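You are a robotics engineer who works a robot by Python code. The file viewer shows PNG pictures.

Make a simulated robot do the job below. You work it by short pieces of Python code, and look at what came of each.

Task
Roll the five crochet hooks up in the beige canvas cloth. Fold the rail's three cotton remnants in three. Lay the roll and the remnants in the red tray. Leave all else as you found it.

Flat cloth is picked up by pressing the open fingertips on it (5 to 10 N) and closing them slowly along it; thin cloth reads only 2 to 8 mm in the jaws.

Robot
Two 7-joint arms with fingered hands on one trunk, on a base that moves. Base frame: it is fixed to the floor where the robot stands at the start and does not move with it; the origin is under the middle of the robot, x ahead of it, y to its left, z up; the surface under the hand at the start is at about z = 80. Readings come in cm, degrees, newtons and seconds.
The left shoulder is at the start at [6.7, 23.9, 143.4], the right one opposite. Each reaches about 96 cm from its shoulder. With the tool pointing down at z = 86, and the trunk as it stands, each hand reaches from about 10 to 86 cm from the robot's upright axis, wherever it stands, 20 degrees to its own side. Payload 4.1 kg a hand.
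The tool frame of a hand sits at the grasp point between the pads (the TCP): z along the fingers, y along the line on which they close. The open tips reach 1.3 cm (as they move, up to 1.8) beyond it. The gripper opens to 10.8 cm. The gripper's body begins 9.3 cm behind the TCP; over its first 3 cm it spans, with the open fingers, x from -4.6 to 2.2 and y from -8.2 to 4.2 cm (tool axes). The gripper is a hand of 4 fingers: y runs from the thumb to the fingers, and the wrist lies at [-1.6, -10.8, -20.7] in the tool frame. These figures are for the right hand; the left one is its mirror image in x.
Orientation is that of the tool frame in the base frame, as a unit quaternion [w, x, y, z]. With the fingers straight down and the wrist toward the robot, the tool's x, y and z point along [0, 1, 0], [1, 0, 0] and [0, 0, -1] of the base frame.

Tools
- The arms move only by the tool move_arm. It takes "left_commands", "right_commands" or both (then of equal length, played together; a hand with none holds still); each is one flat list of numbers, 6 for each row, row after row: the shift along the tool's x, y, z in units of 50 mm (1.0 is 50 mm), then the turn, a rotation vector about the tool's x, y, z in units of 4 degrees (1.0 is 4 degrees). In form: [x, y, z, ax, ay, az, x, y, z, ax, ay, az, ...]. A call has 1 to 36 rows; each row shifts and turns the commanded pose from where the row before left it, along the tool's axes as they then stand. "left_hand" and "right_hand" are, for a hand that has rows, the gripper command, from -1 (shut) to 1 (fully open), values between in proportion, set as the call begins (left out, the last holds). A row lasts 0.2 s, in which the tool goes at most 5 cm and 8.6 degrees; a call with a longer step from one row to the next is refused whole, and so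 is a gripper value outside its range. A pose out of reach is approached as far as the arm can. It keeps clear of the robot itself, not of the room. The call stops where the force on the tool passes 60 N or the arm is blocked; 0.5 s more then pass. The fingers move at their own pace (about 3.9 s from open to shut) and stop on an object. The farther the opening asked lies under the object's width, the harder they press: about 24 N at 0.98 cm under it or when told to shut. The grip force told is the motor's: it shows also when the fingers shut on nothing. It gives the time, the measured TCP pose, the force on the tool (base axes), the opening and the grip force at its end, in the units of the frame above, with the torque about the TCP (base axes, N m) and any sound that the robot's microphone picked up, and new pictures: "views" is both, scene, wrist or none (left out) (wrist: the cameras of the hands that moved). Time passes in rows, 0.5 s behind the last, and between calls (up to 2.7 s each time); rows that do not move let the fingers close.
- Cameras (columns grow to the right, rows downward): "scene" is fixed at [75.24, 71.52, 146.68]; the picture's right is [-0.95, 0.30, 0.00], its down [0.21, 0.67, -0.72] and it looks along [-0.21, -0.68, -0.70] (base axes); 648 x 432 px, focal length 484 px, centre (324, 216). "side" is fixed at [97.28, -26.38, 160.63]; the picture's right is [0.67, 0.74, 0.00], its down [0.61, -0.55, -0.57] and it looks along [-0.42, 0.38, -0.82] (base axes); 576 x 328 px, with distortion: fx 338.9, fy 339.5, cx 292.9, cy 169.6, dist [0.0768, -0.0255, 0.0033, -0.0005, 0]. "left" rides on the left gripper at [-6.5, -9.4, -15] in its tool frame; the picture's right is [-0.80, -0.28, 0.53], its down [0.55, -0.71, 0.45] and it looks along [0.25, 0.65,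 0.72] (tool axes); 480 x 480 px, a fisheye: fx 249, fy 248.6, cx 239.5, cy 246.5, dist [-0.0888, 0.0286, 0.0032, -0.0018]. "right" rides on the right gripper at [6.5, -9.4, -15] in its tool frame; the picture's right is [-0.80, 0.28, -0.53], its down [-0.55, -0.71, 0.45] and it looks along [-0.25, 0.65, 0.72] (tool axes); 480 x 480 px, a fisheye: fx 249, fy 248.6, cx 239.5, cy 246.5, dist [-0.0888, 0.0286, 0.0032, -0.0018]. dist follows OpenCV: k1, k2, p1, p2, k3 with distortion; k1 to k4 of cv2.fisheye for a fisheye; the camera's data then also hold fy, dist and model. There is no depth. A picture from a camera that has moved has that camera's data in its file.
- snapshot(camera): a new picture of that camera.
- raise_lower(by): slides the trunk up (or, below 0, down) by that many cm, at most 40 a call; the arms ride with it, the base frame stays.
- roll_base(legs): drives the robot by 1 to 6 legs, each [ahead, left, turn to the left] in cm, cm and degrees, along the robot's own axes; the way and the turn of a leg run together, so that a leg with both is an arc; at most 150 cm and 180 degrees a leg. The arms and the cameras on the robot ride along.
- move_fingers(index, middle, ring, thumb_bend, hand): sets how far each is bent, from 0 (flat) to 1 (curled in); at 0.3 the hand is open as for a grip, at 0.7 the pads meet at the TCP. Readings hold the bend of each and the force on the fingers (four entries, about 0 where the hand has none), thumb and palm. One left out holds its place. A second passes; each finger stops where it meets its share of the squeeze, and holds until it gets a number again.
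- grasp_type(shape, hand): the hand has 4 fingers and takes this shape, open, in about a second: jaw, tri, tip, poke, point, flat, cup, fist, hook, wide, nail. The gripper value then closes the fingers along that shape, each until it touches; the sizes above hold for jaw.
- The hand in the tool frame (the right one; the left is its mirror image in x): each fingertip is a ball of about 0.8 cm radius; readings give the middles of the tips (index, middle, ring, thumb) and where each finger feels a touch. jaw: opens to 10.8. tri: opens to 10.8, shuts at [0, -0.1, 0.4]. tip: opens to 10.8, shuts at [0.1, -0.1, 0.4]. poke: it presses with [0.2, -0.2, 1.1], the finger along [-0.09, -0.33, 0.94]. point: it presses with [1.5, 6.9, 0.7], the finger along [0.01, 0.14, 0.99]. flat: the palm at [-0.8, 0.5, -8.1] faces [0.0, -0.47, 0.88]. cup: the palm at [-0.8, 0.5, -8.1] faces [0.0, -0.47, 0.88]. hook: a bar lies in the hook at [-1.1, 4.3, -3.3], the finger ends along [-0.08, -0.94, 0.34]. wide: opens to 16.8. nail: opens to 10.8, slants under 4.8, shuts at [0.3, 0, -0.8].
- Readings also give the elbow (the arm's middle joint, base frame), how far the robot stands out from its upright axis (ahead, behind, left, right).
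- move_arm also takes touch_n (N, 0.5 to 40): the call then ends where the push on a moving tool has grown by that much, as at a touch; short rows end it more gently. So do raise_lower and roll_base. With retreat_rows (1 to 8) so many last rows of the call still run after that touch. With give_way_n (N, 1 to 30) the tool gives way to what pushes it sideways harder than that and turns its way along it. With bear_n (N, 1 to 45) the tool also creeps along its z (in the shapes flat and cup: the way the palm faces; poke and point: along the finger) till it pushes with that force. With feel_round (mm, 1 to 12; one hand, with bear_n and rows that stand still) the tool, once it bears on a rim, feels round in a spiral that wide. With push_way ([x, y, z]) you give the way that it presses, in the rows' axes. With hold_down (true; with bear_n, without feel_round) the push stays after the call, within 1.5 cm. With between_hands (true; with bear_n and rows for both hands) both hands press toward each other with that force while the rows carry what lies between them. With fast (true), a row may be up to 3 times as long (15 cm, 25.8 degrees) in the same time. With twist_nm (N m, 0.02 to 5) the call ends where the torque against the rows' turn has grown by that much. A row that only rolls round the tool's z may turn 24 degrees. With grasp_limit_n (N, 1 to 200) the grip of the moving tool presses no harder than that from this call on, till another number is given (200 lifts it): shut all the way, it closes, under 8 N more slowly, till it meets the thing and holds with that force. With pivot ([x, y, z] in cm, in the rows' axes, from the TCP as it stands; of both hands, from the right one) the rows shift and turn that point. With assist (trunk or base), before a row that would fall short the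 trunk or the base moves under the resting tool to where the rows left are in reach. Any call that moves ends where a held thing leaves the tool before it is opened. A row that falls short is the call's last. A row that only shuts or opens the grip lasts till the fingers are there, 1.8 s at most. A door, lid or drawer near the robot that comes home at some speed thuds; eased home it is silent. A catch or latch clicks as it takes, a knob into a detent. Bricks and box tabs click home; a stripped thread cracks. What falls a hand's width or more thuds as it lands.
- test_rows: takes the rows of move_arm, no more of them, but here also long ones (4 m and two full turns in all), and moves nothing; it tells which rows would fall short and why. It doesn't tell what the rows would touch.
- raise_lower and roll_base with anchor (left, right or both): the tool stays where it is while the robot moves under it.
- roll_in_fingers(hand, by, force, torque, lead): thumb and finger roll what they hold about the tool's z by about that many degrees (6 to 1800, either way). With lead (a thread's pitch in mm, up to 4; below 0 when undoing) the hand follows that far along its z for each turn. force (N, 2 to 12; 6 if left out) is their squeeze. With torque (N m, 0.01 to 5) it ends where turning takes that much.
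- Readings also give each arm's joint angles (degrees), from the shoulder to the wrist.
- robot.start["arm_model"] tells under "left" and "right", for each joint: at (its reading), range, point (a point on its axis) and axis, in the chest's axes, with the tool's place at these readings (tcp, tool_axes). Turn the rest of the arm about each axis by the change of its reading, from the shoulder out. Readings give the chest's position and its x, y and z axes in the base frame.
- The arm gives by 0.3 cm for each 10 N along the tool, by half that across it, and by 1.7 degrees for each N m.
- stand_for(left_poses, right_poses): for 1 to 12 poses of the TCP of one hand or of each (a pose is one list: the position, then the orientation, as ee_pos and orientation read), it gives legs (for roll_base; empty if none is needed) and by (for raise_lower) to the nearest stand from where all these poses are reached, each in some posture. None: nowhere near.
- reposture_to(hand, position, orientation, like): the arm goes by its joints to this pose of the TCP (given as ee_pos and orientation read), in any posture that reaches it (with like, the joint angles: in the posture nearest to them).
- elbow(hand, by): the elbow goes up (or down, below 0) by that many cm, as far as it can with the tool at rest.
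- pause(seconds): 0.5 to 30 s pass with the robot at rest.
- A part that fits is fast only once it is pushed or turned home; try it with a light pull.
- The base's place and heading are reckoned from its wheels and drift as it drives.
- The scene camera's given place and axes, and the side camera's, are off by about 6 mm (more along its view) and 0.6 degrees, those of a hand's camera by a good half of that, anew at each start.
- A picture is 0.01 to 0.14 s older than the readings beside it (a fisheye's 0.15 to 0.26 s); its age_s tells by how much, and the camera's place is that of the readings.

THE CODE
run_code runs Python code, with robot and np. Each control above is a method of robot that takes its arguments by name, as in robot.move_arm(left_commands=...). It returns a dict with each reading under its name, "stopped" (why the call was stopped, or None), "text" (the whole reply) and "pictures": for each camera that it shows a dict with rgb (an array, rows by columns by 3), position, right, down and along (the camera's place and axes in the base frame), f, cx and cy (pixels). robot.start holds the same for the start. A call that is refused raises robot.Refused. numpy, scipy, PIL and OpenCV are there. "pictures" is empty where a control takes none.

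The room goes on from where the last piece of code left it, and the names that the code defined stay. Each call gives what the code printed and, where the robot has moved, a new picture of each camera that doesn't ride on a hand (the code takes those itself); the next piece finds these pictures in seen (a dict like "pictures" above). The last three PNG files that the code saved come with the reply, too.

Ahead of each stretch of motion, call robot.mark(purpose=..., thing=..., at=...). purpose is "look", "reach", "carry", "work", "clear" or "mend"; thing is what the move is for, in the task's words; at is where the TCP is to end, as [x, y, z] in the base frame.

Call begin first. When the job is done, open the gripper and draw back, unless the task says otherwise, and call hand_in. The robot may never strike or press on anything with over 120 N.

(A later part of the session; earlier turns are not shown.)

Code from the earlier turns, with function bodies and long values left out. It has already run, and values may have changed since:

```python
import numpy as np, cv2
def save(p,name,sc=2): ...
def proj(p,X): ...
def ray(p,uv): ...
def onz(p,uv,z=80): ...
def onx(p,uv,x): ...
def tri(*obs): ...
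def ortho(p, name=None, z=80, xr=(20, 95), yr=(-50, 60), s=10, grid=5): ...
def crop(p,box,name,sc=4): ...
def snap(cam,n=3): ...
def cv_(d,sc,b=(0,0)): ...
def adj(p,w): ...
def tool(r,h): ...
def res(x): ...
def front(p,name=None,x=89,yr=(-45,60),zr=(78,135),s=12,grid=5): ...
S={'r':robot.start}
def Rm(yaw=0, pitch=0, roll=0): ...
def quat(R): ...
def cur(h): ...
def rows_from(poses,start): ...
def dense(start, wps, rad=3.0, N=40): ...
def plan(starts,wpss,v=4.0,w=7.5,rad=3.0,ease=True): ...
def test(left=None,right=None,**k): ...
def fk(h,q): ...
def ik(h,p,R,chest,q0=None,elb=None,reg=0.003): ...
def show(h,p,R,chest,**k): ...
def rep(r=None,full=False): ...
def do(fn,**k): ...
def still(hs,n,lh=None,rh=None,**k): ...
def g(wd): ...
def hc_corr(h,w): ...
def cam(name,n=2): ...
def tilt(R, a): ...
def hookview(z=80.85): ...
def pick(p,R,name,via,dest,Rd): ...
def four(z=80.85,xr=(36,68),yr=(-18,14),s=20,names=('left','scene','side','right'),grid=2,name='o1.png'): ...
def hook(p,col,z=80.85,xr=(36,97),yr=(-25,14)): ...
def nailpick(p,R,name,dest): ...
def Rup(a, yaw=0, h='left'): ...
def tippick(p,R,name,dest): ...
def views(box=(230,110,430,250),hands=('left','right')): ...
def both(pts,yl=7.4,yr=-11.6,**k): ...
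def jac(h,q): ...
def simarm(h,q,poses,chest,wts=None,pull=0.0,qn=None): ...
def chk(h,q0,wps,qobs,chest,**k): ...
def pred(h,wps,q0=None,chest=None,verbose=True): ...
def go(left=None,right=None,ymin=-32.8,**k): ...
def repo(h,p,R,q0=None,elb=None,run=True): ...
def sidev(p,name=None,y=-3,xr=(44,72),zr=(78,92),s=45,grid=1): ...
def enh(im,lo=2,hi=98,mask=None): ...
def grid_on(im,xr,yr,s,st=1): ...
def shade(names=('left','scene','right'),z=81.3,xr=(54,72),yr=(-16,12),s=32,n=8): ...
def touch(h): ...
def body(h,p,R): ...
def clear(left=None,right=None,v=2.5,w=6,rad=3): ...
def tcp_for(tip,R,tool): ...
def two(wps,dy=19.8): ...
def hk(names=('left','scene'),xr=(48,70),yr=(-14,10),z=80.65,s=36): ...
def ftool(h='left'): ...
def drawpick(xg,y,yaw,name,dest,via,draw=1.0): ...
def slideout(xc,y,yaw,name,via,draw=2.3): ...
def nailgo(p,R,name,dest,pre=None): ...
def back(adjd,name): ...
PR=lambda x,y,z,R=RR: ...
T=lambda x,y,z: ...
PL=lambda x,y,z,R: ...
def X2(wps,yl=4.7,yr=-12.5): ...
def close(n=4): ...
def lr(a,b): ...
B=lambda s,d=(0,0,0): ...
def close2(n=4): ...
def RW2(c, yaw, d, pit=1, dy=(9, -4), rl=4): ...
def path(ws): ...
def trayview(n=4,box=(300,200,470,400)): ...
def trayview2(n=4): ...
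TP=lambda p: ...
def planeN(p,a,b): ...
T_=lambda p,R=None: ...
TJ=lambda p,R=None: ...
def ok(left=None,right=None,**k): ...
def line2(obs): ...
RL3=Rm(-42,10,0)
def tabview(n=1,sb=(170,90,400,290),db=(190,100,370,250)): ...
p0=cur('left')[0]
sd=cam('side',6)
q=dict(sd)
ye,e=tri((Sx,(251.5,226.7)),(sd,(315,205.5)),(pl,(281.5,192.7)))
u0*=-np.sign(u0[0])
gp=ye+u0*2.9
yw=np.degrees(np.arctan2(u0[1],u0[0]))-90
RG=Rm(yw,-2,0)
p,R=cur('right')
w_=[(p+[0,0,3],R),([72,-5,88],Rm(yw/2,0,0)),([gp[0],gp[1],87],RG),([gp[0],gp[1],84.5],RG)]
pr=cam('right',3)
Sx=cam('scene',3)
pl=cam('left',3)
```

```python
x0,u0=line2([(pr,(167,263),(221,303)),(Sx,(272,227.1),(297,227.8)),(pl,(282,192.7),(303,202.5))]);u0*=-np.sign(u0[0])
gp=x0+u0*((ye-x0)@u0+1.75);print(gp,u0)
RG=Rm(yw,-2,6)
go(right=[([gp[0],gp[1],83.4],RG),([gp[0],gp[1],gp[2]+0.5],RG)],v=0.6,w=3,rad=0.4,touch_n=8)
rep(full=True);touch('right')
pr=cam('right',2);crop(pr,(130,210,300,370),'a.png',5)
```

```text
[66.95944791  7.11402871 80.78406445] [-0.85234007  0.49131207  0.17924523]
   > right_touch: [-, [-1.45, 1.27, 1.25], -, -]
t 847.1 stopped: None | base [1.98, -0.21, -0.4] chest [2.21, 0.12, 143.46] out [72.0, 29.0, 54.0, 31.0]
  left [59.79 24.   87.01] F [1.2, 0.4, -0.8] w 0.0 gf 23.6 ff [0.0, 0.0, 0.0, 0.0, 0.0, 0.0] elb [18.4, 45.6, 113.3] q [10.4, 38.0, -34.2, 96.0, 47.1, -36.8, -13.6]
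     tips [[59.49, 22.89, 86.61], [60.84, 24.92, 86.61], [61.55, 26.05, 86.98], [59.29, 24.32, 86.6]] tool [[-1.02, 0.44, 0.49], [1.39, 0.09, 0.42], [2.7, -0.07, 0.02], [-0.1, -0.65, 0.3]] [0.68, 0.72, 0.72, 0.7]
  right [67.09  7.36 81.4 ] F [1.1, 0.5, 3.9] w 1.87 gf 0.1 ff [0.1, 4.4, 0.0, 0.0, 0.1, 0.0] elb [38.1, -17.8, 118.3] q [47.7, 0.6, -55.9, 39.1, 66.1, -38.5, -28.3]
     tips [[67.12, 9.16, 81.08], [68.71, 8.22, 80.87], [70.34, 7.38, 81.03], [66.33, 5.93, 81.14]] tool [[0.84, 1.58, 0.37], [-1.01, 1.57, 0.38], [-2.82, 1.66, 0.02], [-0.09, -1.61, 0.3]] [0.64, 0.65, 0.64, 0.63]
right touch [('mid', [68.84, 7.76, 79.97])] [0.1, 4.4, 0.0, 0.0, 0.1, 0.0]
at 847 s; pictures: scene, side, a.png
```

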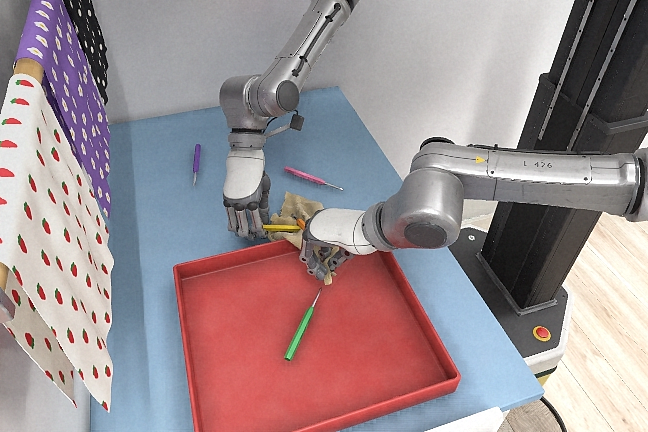

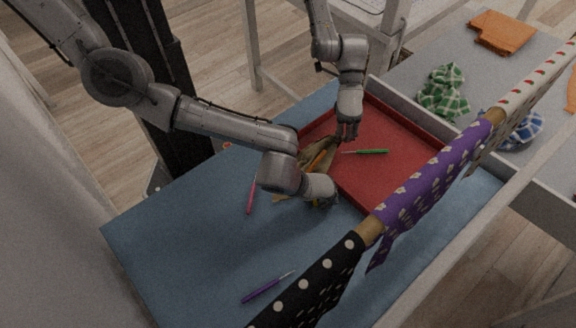

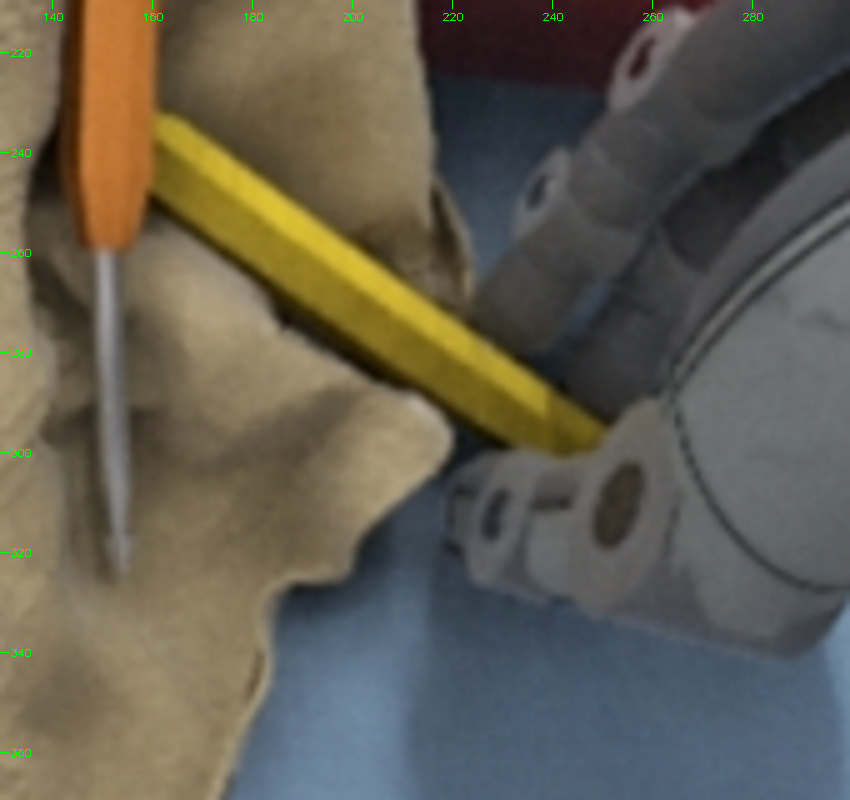

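```python
still(['right'],3,rh=-1,grasp_limit_n=7,bear_n=4)
touch('right');print(S['r'].get('right_touch'),S['r']['right_grip_width'])
p,R=cur('right');pL=cur('left')[0]
wr=[([p[0],p[1],81.62],R),([67.2,2,81.6],Rm(42,-2,5)),([66,-5,81.6],Rm(20,-2,4)),([64.5,-12,81.55],Rm(0,-2,3))]
wl=[(pL+[0,-0.1,0],RL3),([60.3,20.5,87],RL3),([61.5,15,86.6],RL3),([63,8.5,85.6],RL3)]
pred('right',wr);pred('left',wl);clear(wl,wr)
robot.mark(purpose='mend',thing='yellow crochet hook',at=[64.5,-12,81.5])
if max(S['r']['right_finger forces'])>3: go(left=wl,right=wr,v=1.0,w=3.5,rad=3,touch_n=10)
rep();touch('right')
pl,pr,sd,Sx=tabview(1);crop(pr,(0,110,270,360),'c1.png',4)
```

```text
> right_touch: [[0.81, 0.74, 0.39], [-1.17, 0.91, 0.87], -, [0.0, -0.68, 0.35]]
right touch [('idx', [66.78, 8.39, 81.01]), ('mid', [68.51, 7.55, 80.32]), ('thumb', [66.76, 6.75, 81.0])] [3.2, 7.4, 0.1, 0.0, 5.9, 0.0]
[[0.81, 0.74, 0.39], [-1.17, 0.91, 0.87], None, [0.0, -0.68, 0.35]] 1.08
right q [ 18.  11. -37.  72.  -3. -52.  47.] elbow [ 24.  -28.2 108.3] elbow y range -28.2 -18.6 zmin 108.3 wrist y -14.7 -3.9 zmin 102.4
left q [ 17.  18. -38.  86.  29. -41.  -5.] elbow [ 22.9  33.5 108.8] elbow y range 33.5 45.2 zmin 108.8 wrist y 19.2 34.0 zmin 104.1
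clear [11.2 12.  12.7 13.3 13.7 14.3 14.4 13.9 13.2 12.6 12.1 11.8]
   > right_touch: [[0.86, 0.54, 0.38], [-0.97, 0.66, 0.42], -, [0.05, -0.58, 0.3]]
t 858.5 stopped: None | base [1.98, -0.21, -0.4] chest [2.25, -0.06, 143.48] out [68.0, 29.0, 42.0, 38.0]
  left [63.03  8.41 85.47] F [1.1, 1.7, -0.8] w 0.0 gf 24.4 ff [0.0, 0.1, 0.0, 0.0, 0.0, 0.0] elb [22.7, 33.6, 108.9] q [16.3, 18.8, -37.7, 86.2, 28.2, -40.6, -4.9]
  right [ 64.3  -12.22  81.52] F [1.5, 0.7, -0.1] w 0.88 gf 7.2 ff [3.1, 2.8, 0.1, 0.0, 5.7, 0.0] elb [24.1, -29.6, 108.6] q [19.1, 12.7, -40.1, 73.6, -1.7, -52.5, 49.3]
right touch [('idx', [64.82, -11.34, 81.17]), ('mid', [64.95, -13.16, 81.02]), ('thumb', [63.71, -12.16, 81.25])] [3.1, 2.8, 0.1, 0.0, 5.7, 0.0]
at 859 s; pictures: scene, side, l.png, c2.png, c1.png
```

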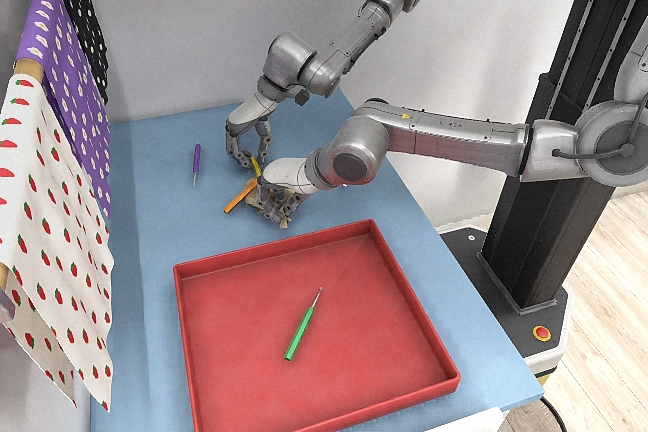

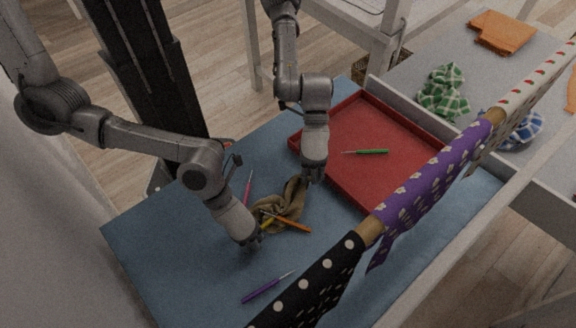

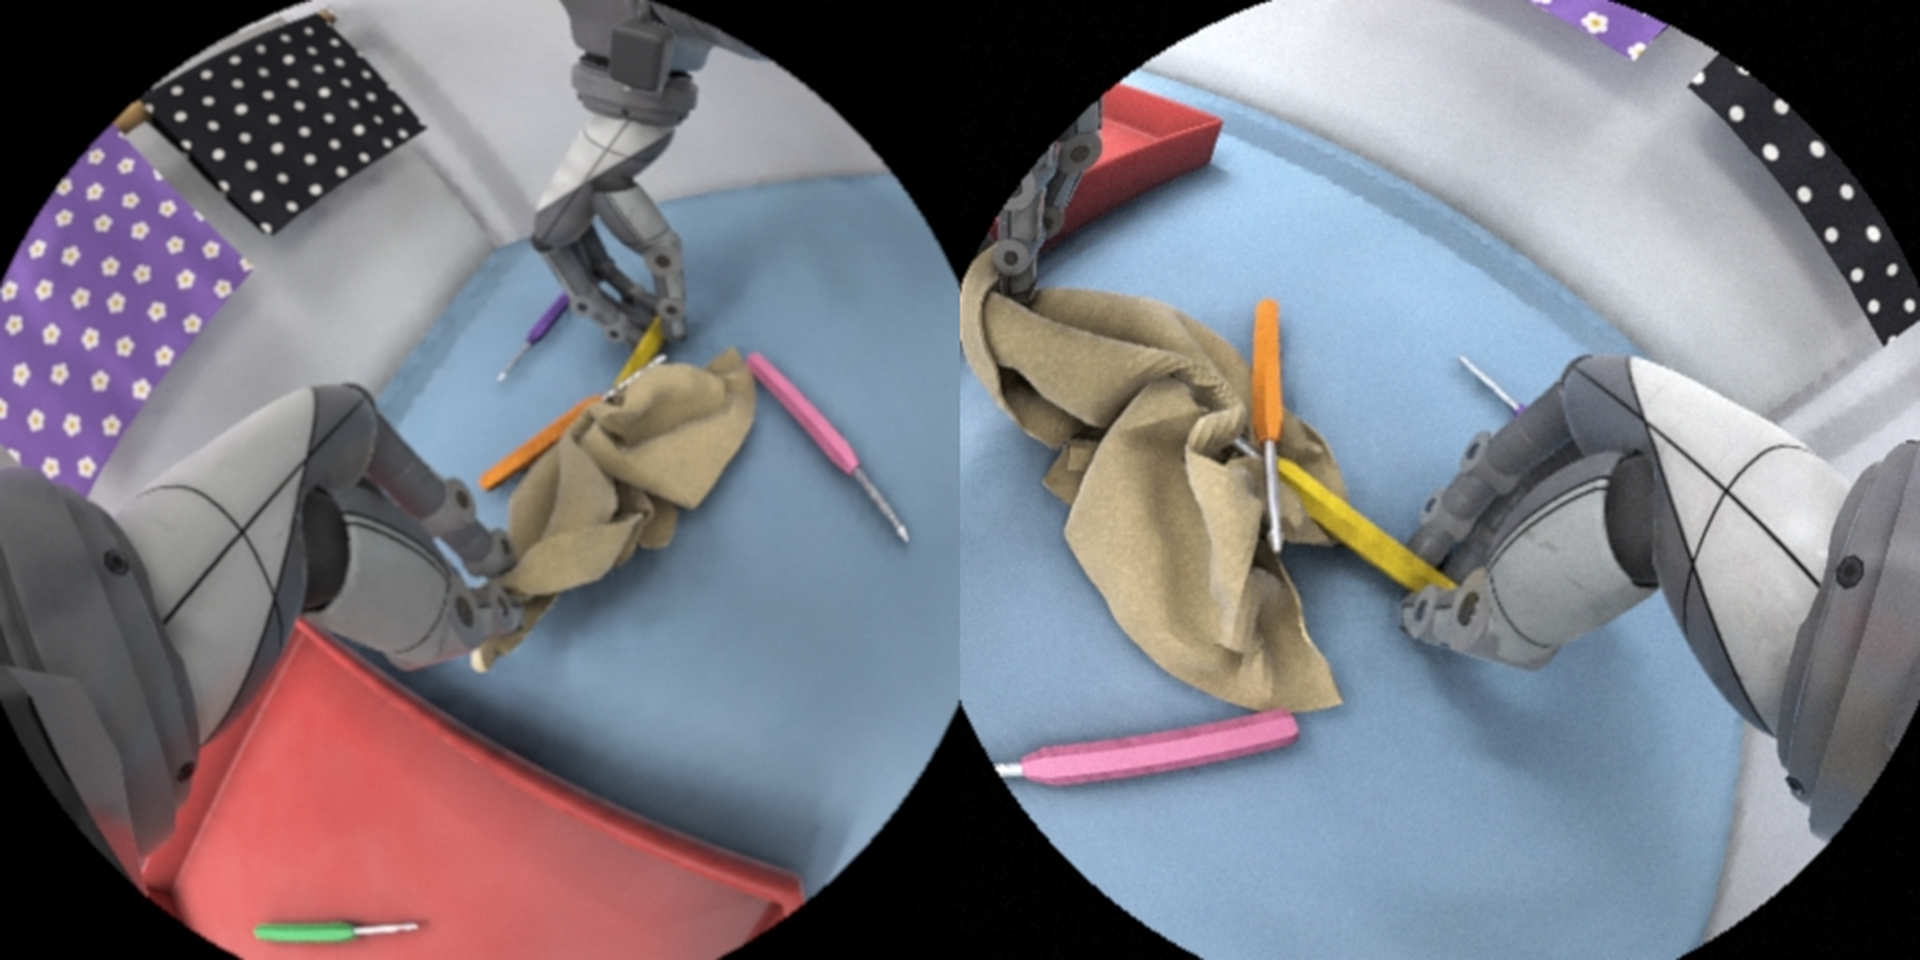

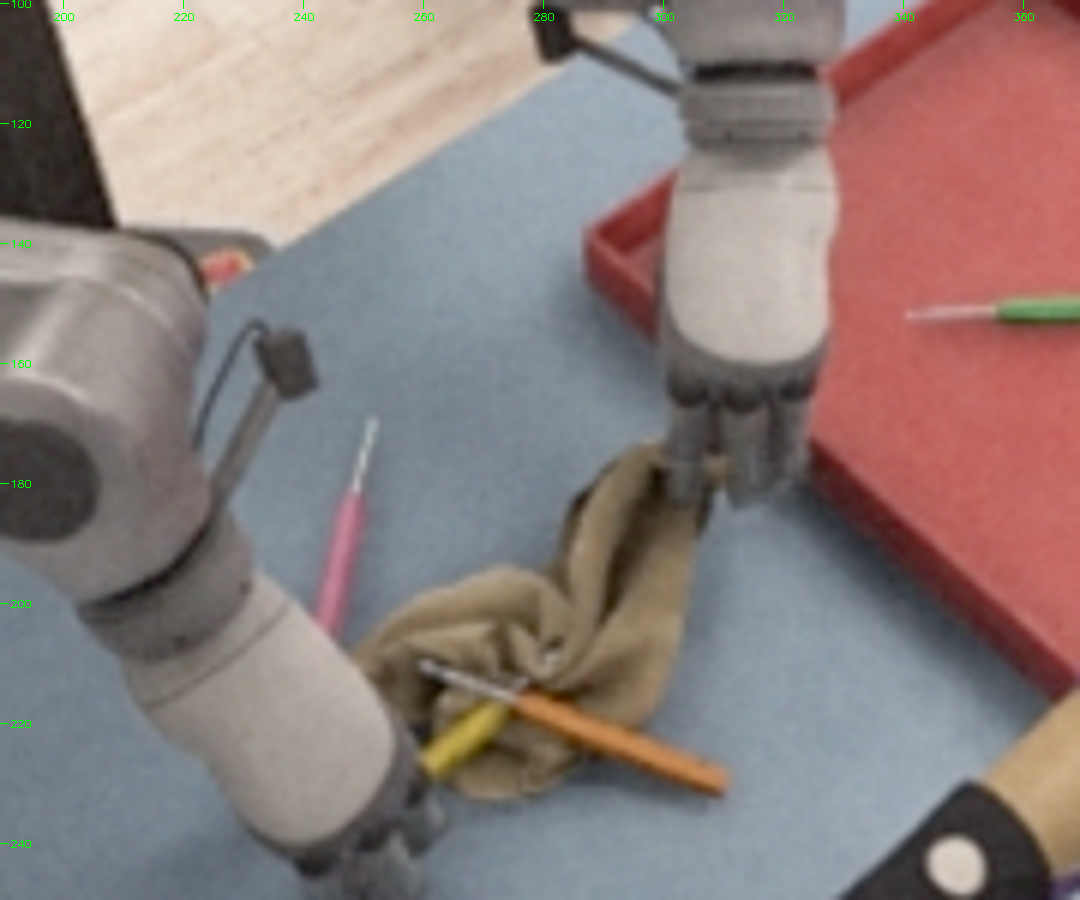

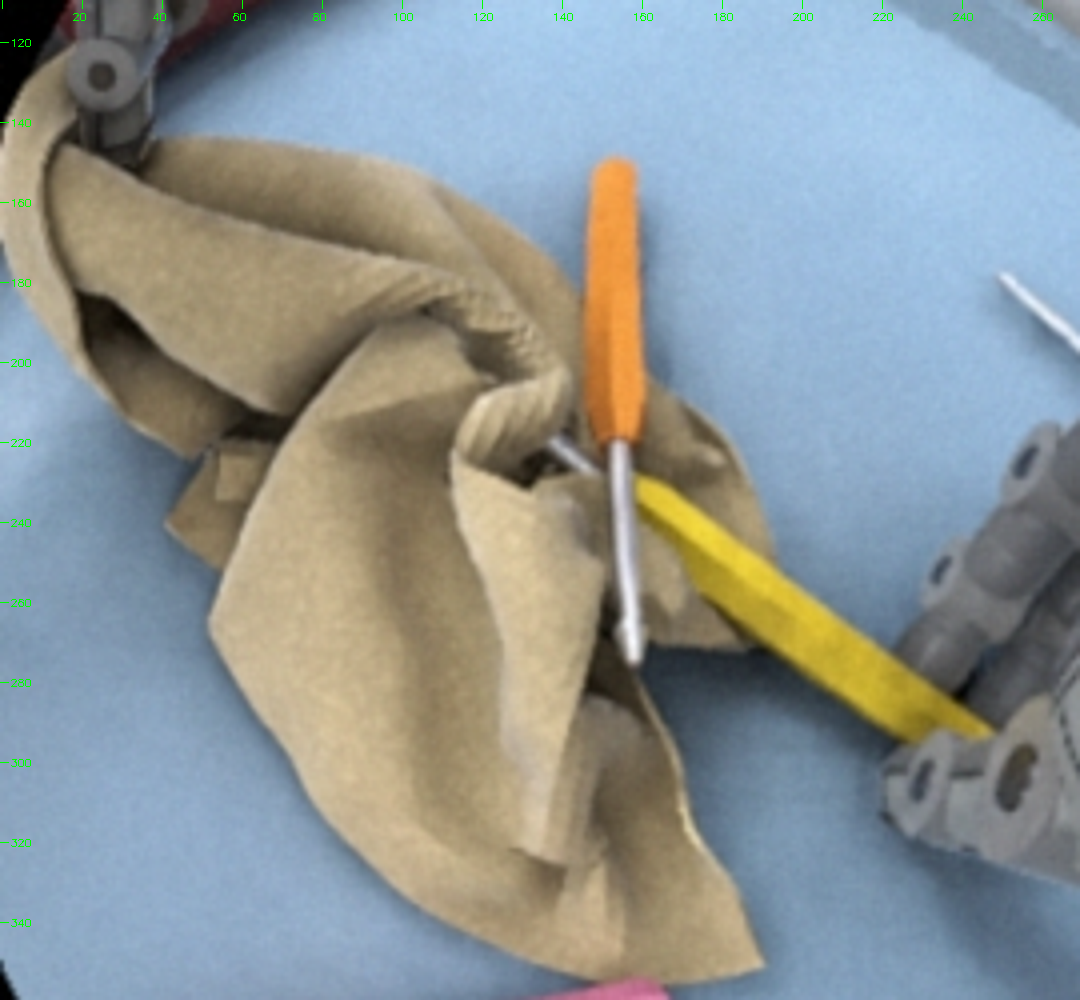

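```python
still(['right'],3,rh=-1,grasp_limit_n=19,bear_n=14,hold_down=True)
touch('right');print(S['r'].get('right_touch'),S['r']['right_grip_force'],S['r']['right_wrist_force'],cur('right')[0])
if S['r']['right_grip_force']>12 and S['r']['right_grip_width']>0.3:
    go(left=[([63,14.5,86.2],RL3)],v=0.33,ease=False,touch_n=11,hold=2)
rep();touch('right')
pl,pr,sd,Sx=tabview(1);crop(pr,(0,110,270,360),'c1.png',4)
```

```text
> right_touch: [[0.66, 0.78, 0.65], [-1.1, 0.71, 0.74], -, [0.12, -0.66, 0.45]]
right touch [('idx', [65.17, -11.39, 80.58]), ('mid', [65.1, -13.14, 80.4]), ('thumb', [63.74, -11.95, 80.8])] [16.9, 12.0, 0.0, 0.0, 19.5, 0.1]
[[0.66, 0.78, 0.65], [-1.1, 0.71, 0.74], None, [0.12, -0.66, 0.45]] 18.8 [1.3, -2.1, 12.9] [ 64.41 -12.09  81.22]
   > right_touch: [[0.75, 0.73, 0.66], [-1.02, 0.74, 0.6], -, [0.04, -0.71, 0.38]]
t 867.7 stopped: None | base [1.98, -0.21, -0.4] chest [2.05, -0.02, 143.49] out [68.0, 29.0, 47.0, 37.0]
  left [63.04 14.52 86.38] F [1.2, 1.0, -0.4] w 0.0 gf 23.9 ff [0.1, 0.0, 0.0, 0.0, 0.0, 0.0] elb [22.3, 38.4, 110.5] q [15.8, 26.3, -36.7, 89.3, 36.2, -39.6, -7.9]
  right [ 64.41 -12.07  81.21] F [1.2, -1.8, 12.4] w 0.99 gf 18.6 ff [18.5, 11.6, 0.0, 0.0, 18.5, 0.1] elb [24.1, -29.3, 108.6] q [19.2, 12.2, -40.0, 72.3, -2.4, -51.3, 49.6]
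right touch [('idx', [65.12, -11.28, 80.57]), ('mid', [65.13, -13.05, 80.53]), ('thumb', [63.69, -12.01, 80.85])] [18.5, 11.6, 0.0, 0.0, 18.5, 0.1]
at 868 s; pictures: scene, side, l.png, c2.png, c1.png
```

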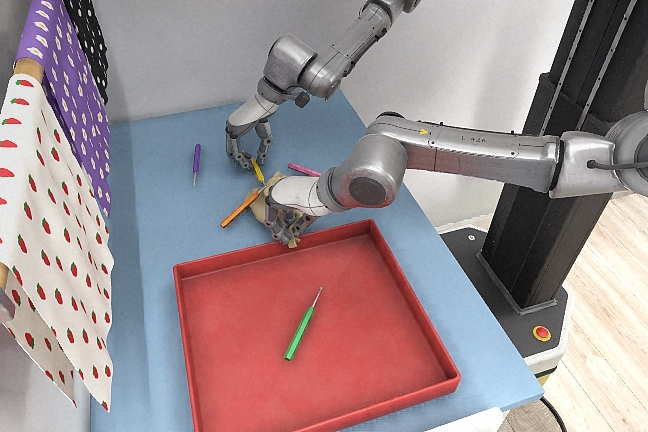

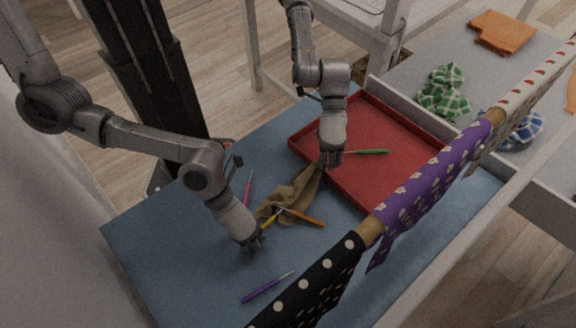

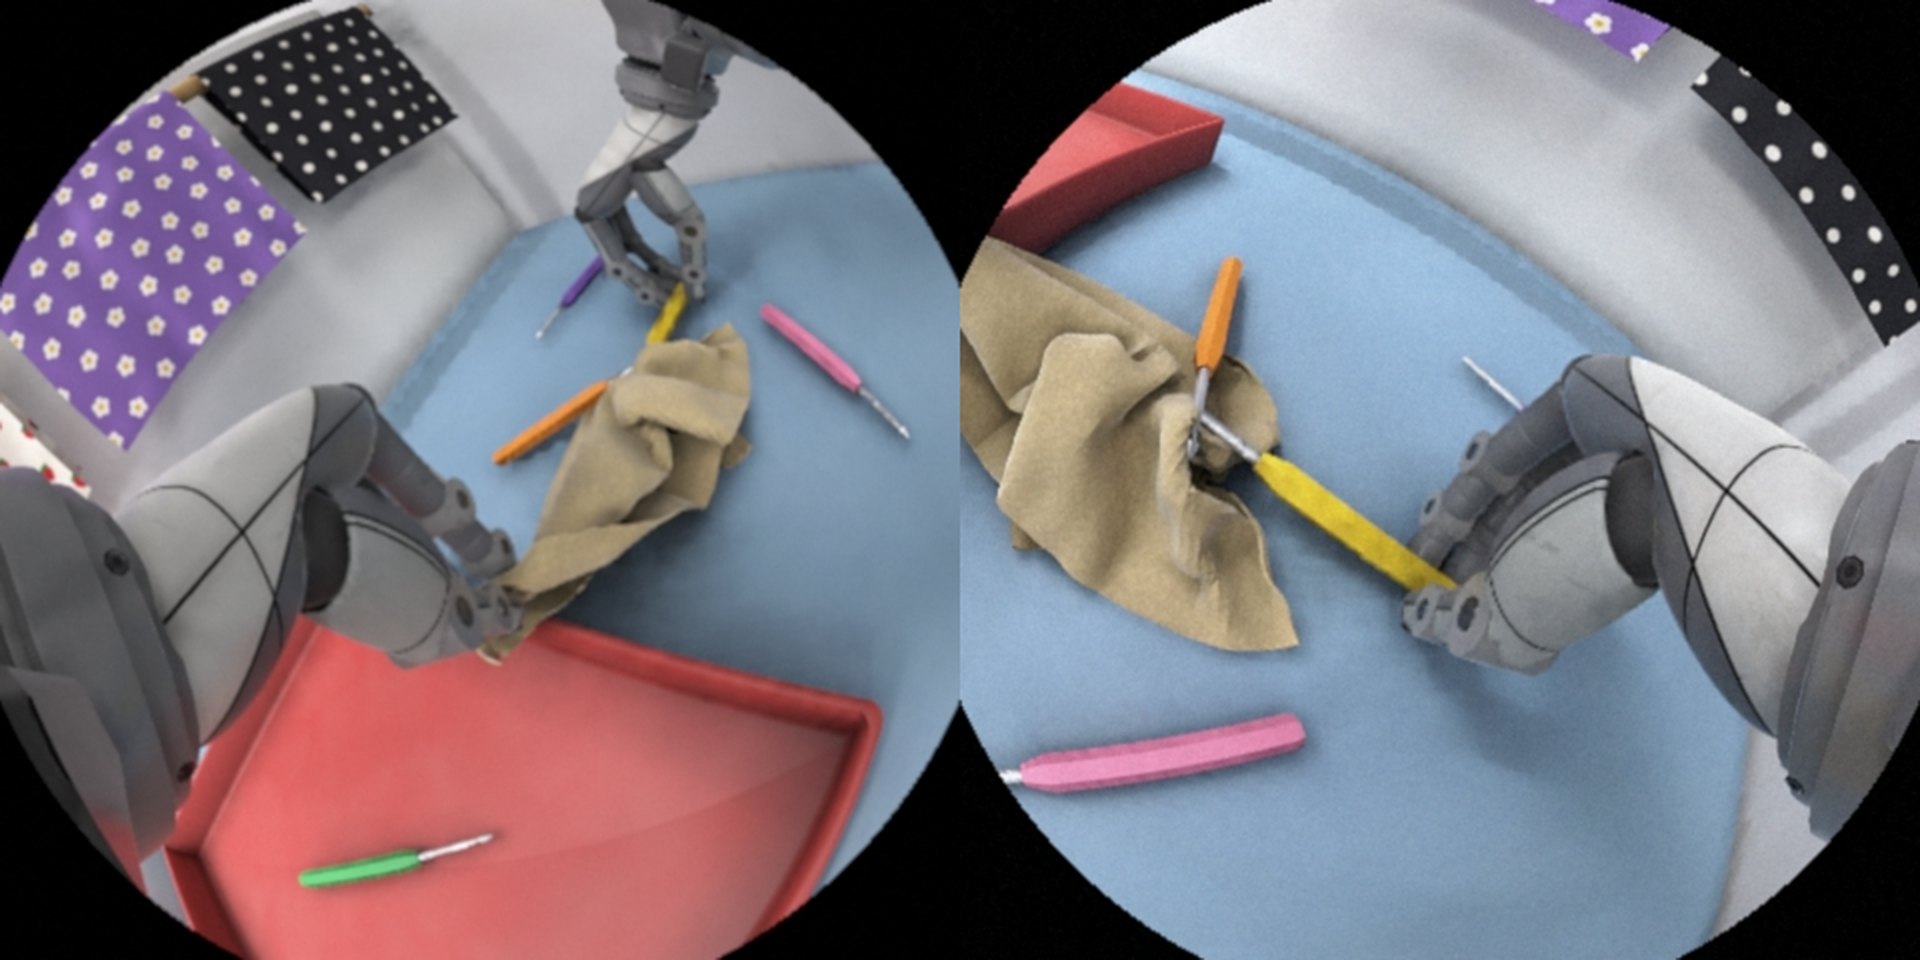

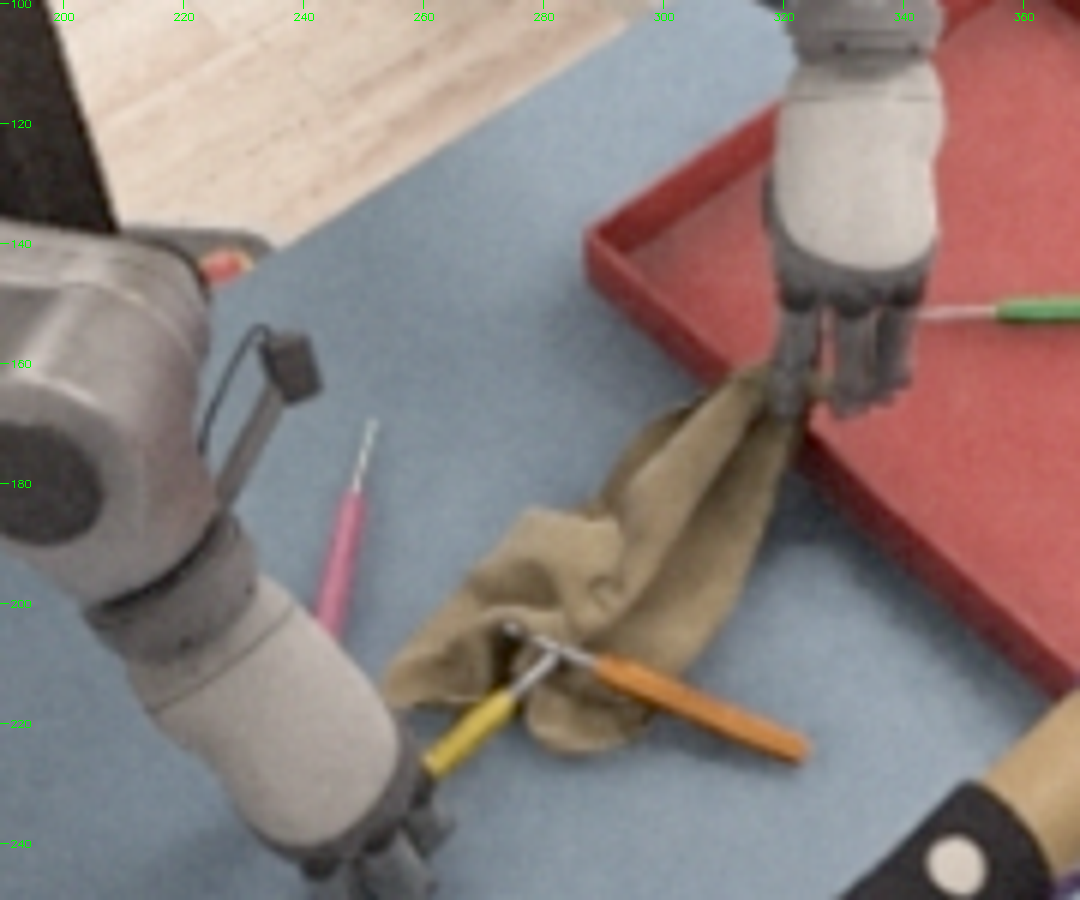

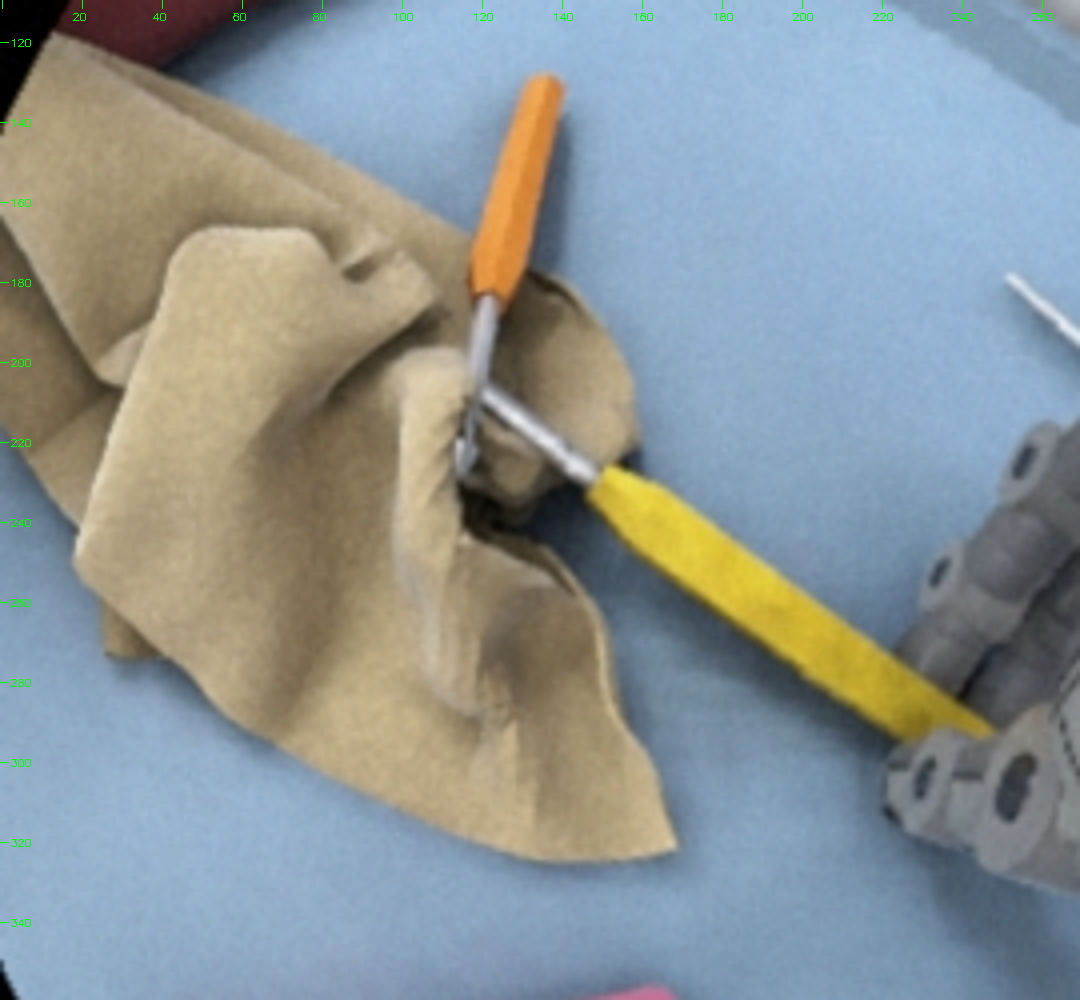

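```python
go(left=[([61,20.5,87],RL3)],v=0.35,ease=False,touch_n=11,hold=2)
rep();touch('right')
pl,pr,sd,Sx=tabview(1);crop(pr,(0,90,270,340),'c1.png',4)
```

```text
> right_touch: [[0.53, 0.79, 0.65], [-1.05, 0.68, 0.64], -, [0.1, -0.74, 0.28]]
t 875.7 stopped: None | base [1.98, -0.21, -0.4] chest [1.98, 0.03, 143.49] out [68.0, 29.0, 52.0, 37.0]
  left [61.02 20.48 86.93] F [1.7, 1.9, 0.3] w 0.0 gf 23.9 ff [0.0, 0.0, 0.1, 0.0, 0.1, 0.0] elb [20.0, 43.2, 112.2] q [12.7, 34.0, -35.7, 93.9, 42.7, -37.9, -10.7]
  right [ 64.43 -11.99  81.22] F [0.2, -1.7, 13.6] w 0.92 gf 19.3 ff [21.3, 10.8, 0.0, 0.0, 18.8, 0.0] elb [24.2, -29.1, 108.6] q [19.3, 11.9, -40.0, 71.9, -2.7, -51.5, 49.8]
right touch [('idx', [65.2, -11.43, 80.57]), ('mid', [65.09, -13.01, 80.51]), ('thumb', [63.68, -11.87, 80.97])] [21.3, 10.8, 0.0, 0.0, 18.8, 0.0]
at 876 s; pictures: scene, side, l.png, c2.png, c1.png
```

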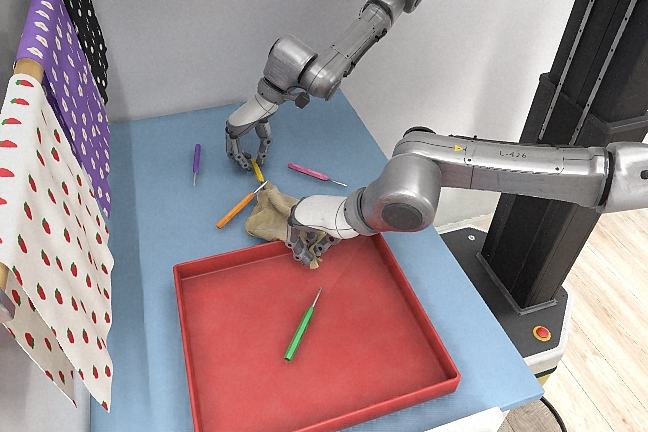

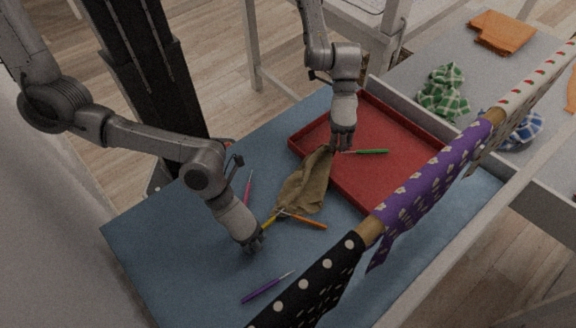

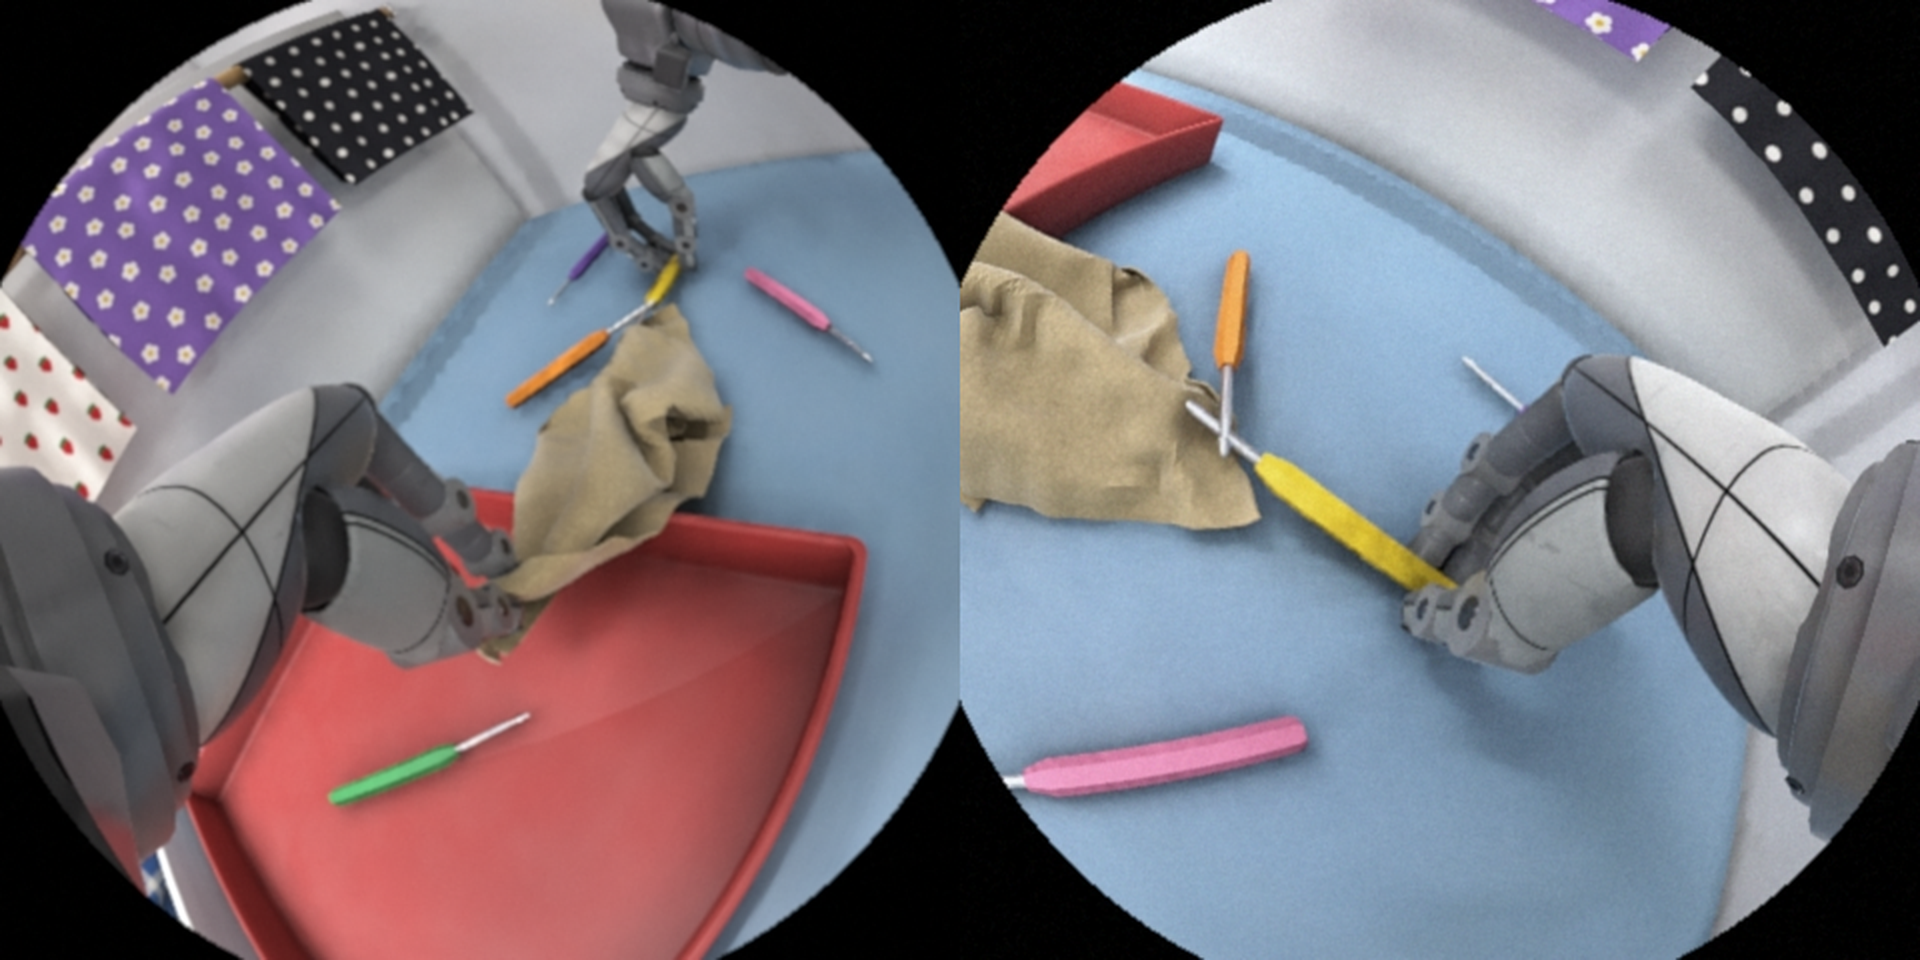

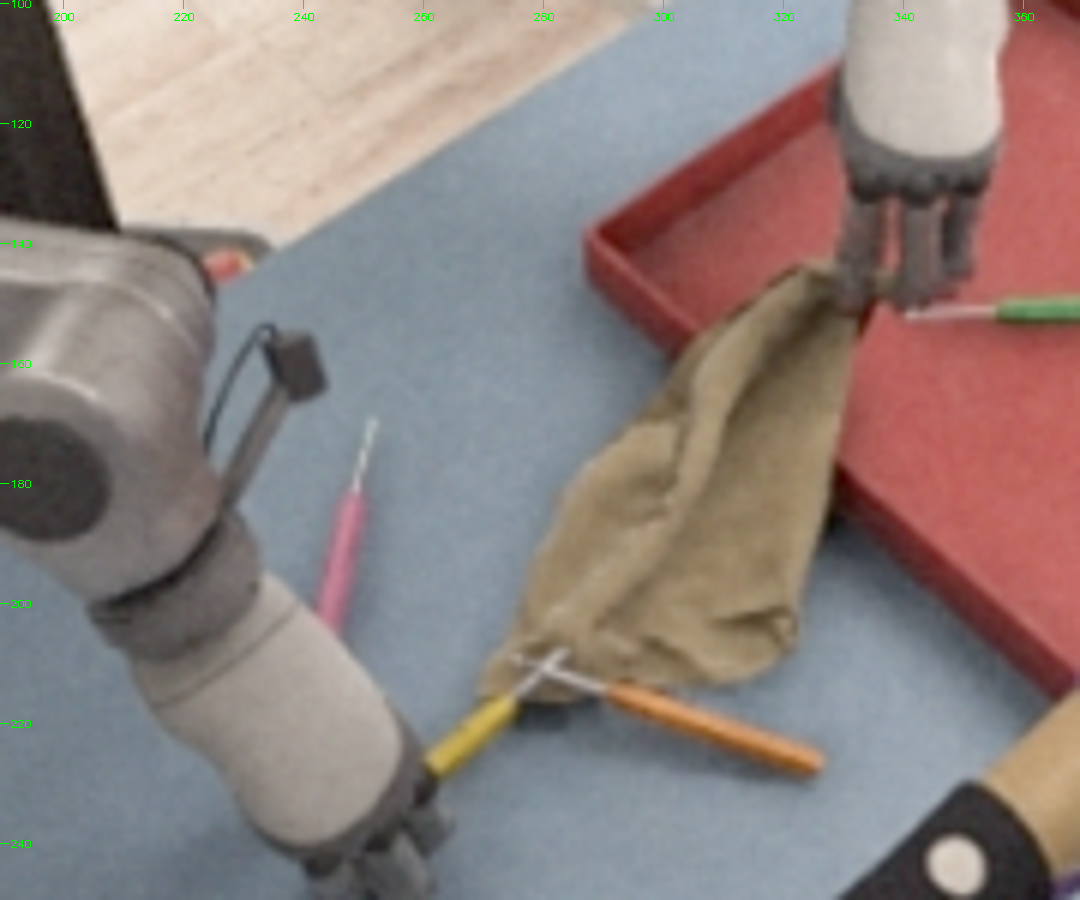

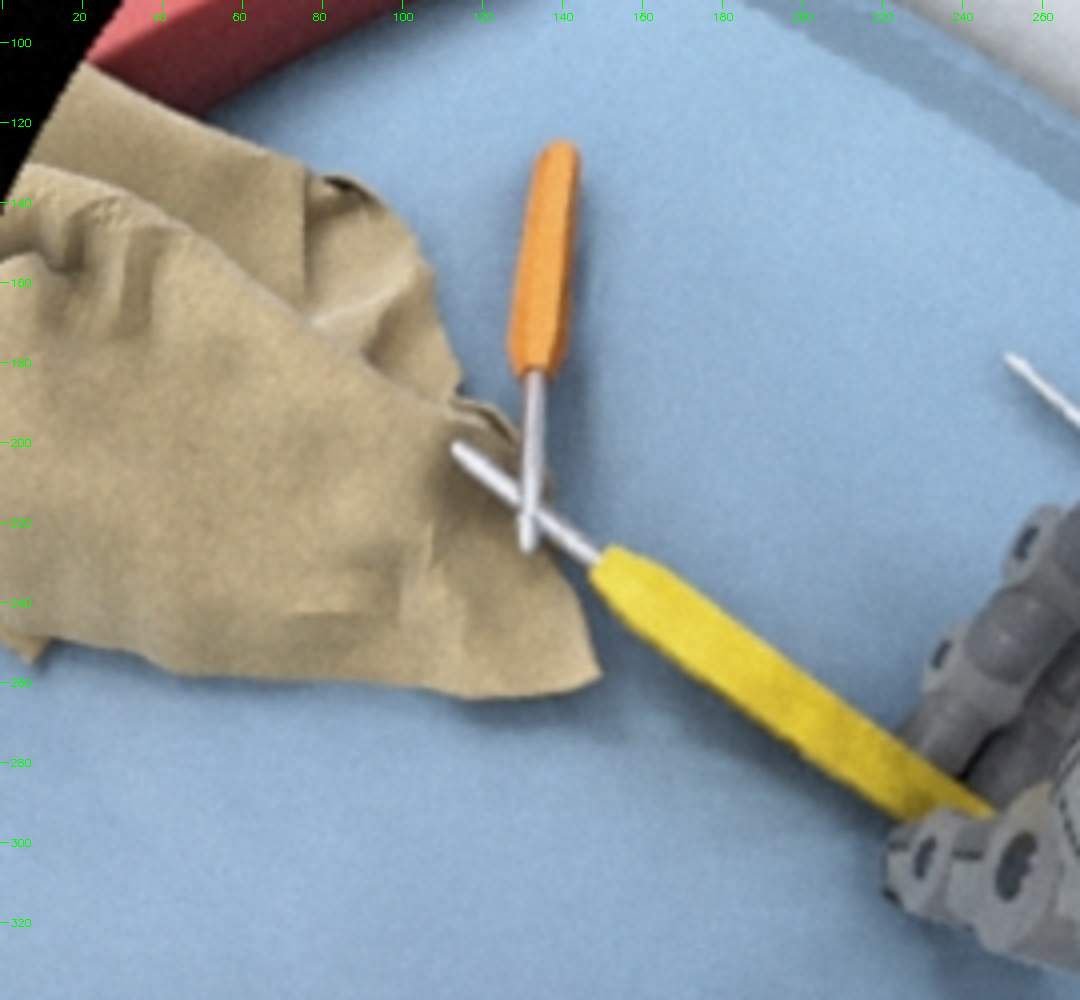

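```python
go(left=[([59.8,26.5,88],RL3)],v=0.35,ease=False,touch_n=11,hold=2)
rep();touch('right')
pl,pr,sd,Sx=tabview(1);crop(pr,(0,90,270,340),'c1.png',4)
```

```text
> right_touch: [[0.6, 0.99, 0.76], [-0.98, 0.59, 0.35], -, [0.05, -0.69, 0.32]]
t 880.2 stopped: None | base [1.98, -0.21, -0.4] chest [1.96, 0.06, 143.48] out [68.0, 29.0, 56.0, 37.0]
  left [59.68 26.52 88.06] F [0.5, 1.0, 0.4] w 0.0 gf 24.3 ff [0.0, 0.1, 0.0, 0.0, 0.0, 0.0] elb [18.3, 47.5, 114.7] q [10.4, 41.4, -33.6, 96.6, 51.6, -36.3, -15.6]
  right [ 64.44 -11.99  81.24] F [0.5, -2.2, 14.2] w 0.86 gf 19.1 ff [26.4, 5.5, 0.0, 0.0, 17.5, 0.0] elb [24.2, -29.1, 108.6] q [19.3, 12.0, -39.9, 72.0, -2.7, -51.4, 49.9]
right touch [('idx', [65.41, -11.35, 80.48]), ('mid', [65.02, -12.95, 80.82]), ('thumb', [63.74, -11.92, 80.94])] [26.4, 5.5, 0.0, 0.0, 17.5, 0.0]
at 880 s; pictures: scene, side, l.png, c2.png, c1.png
```

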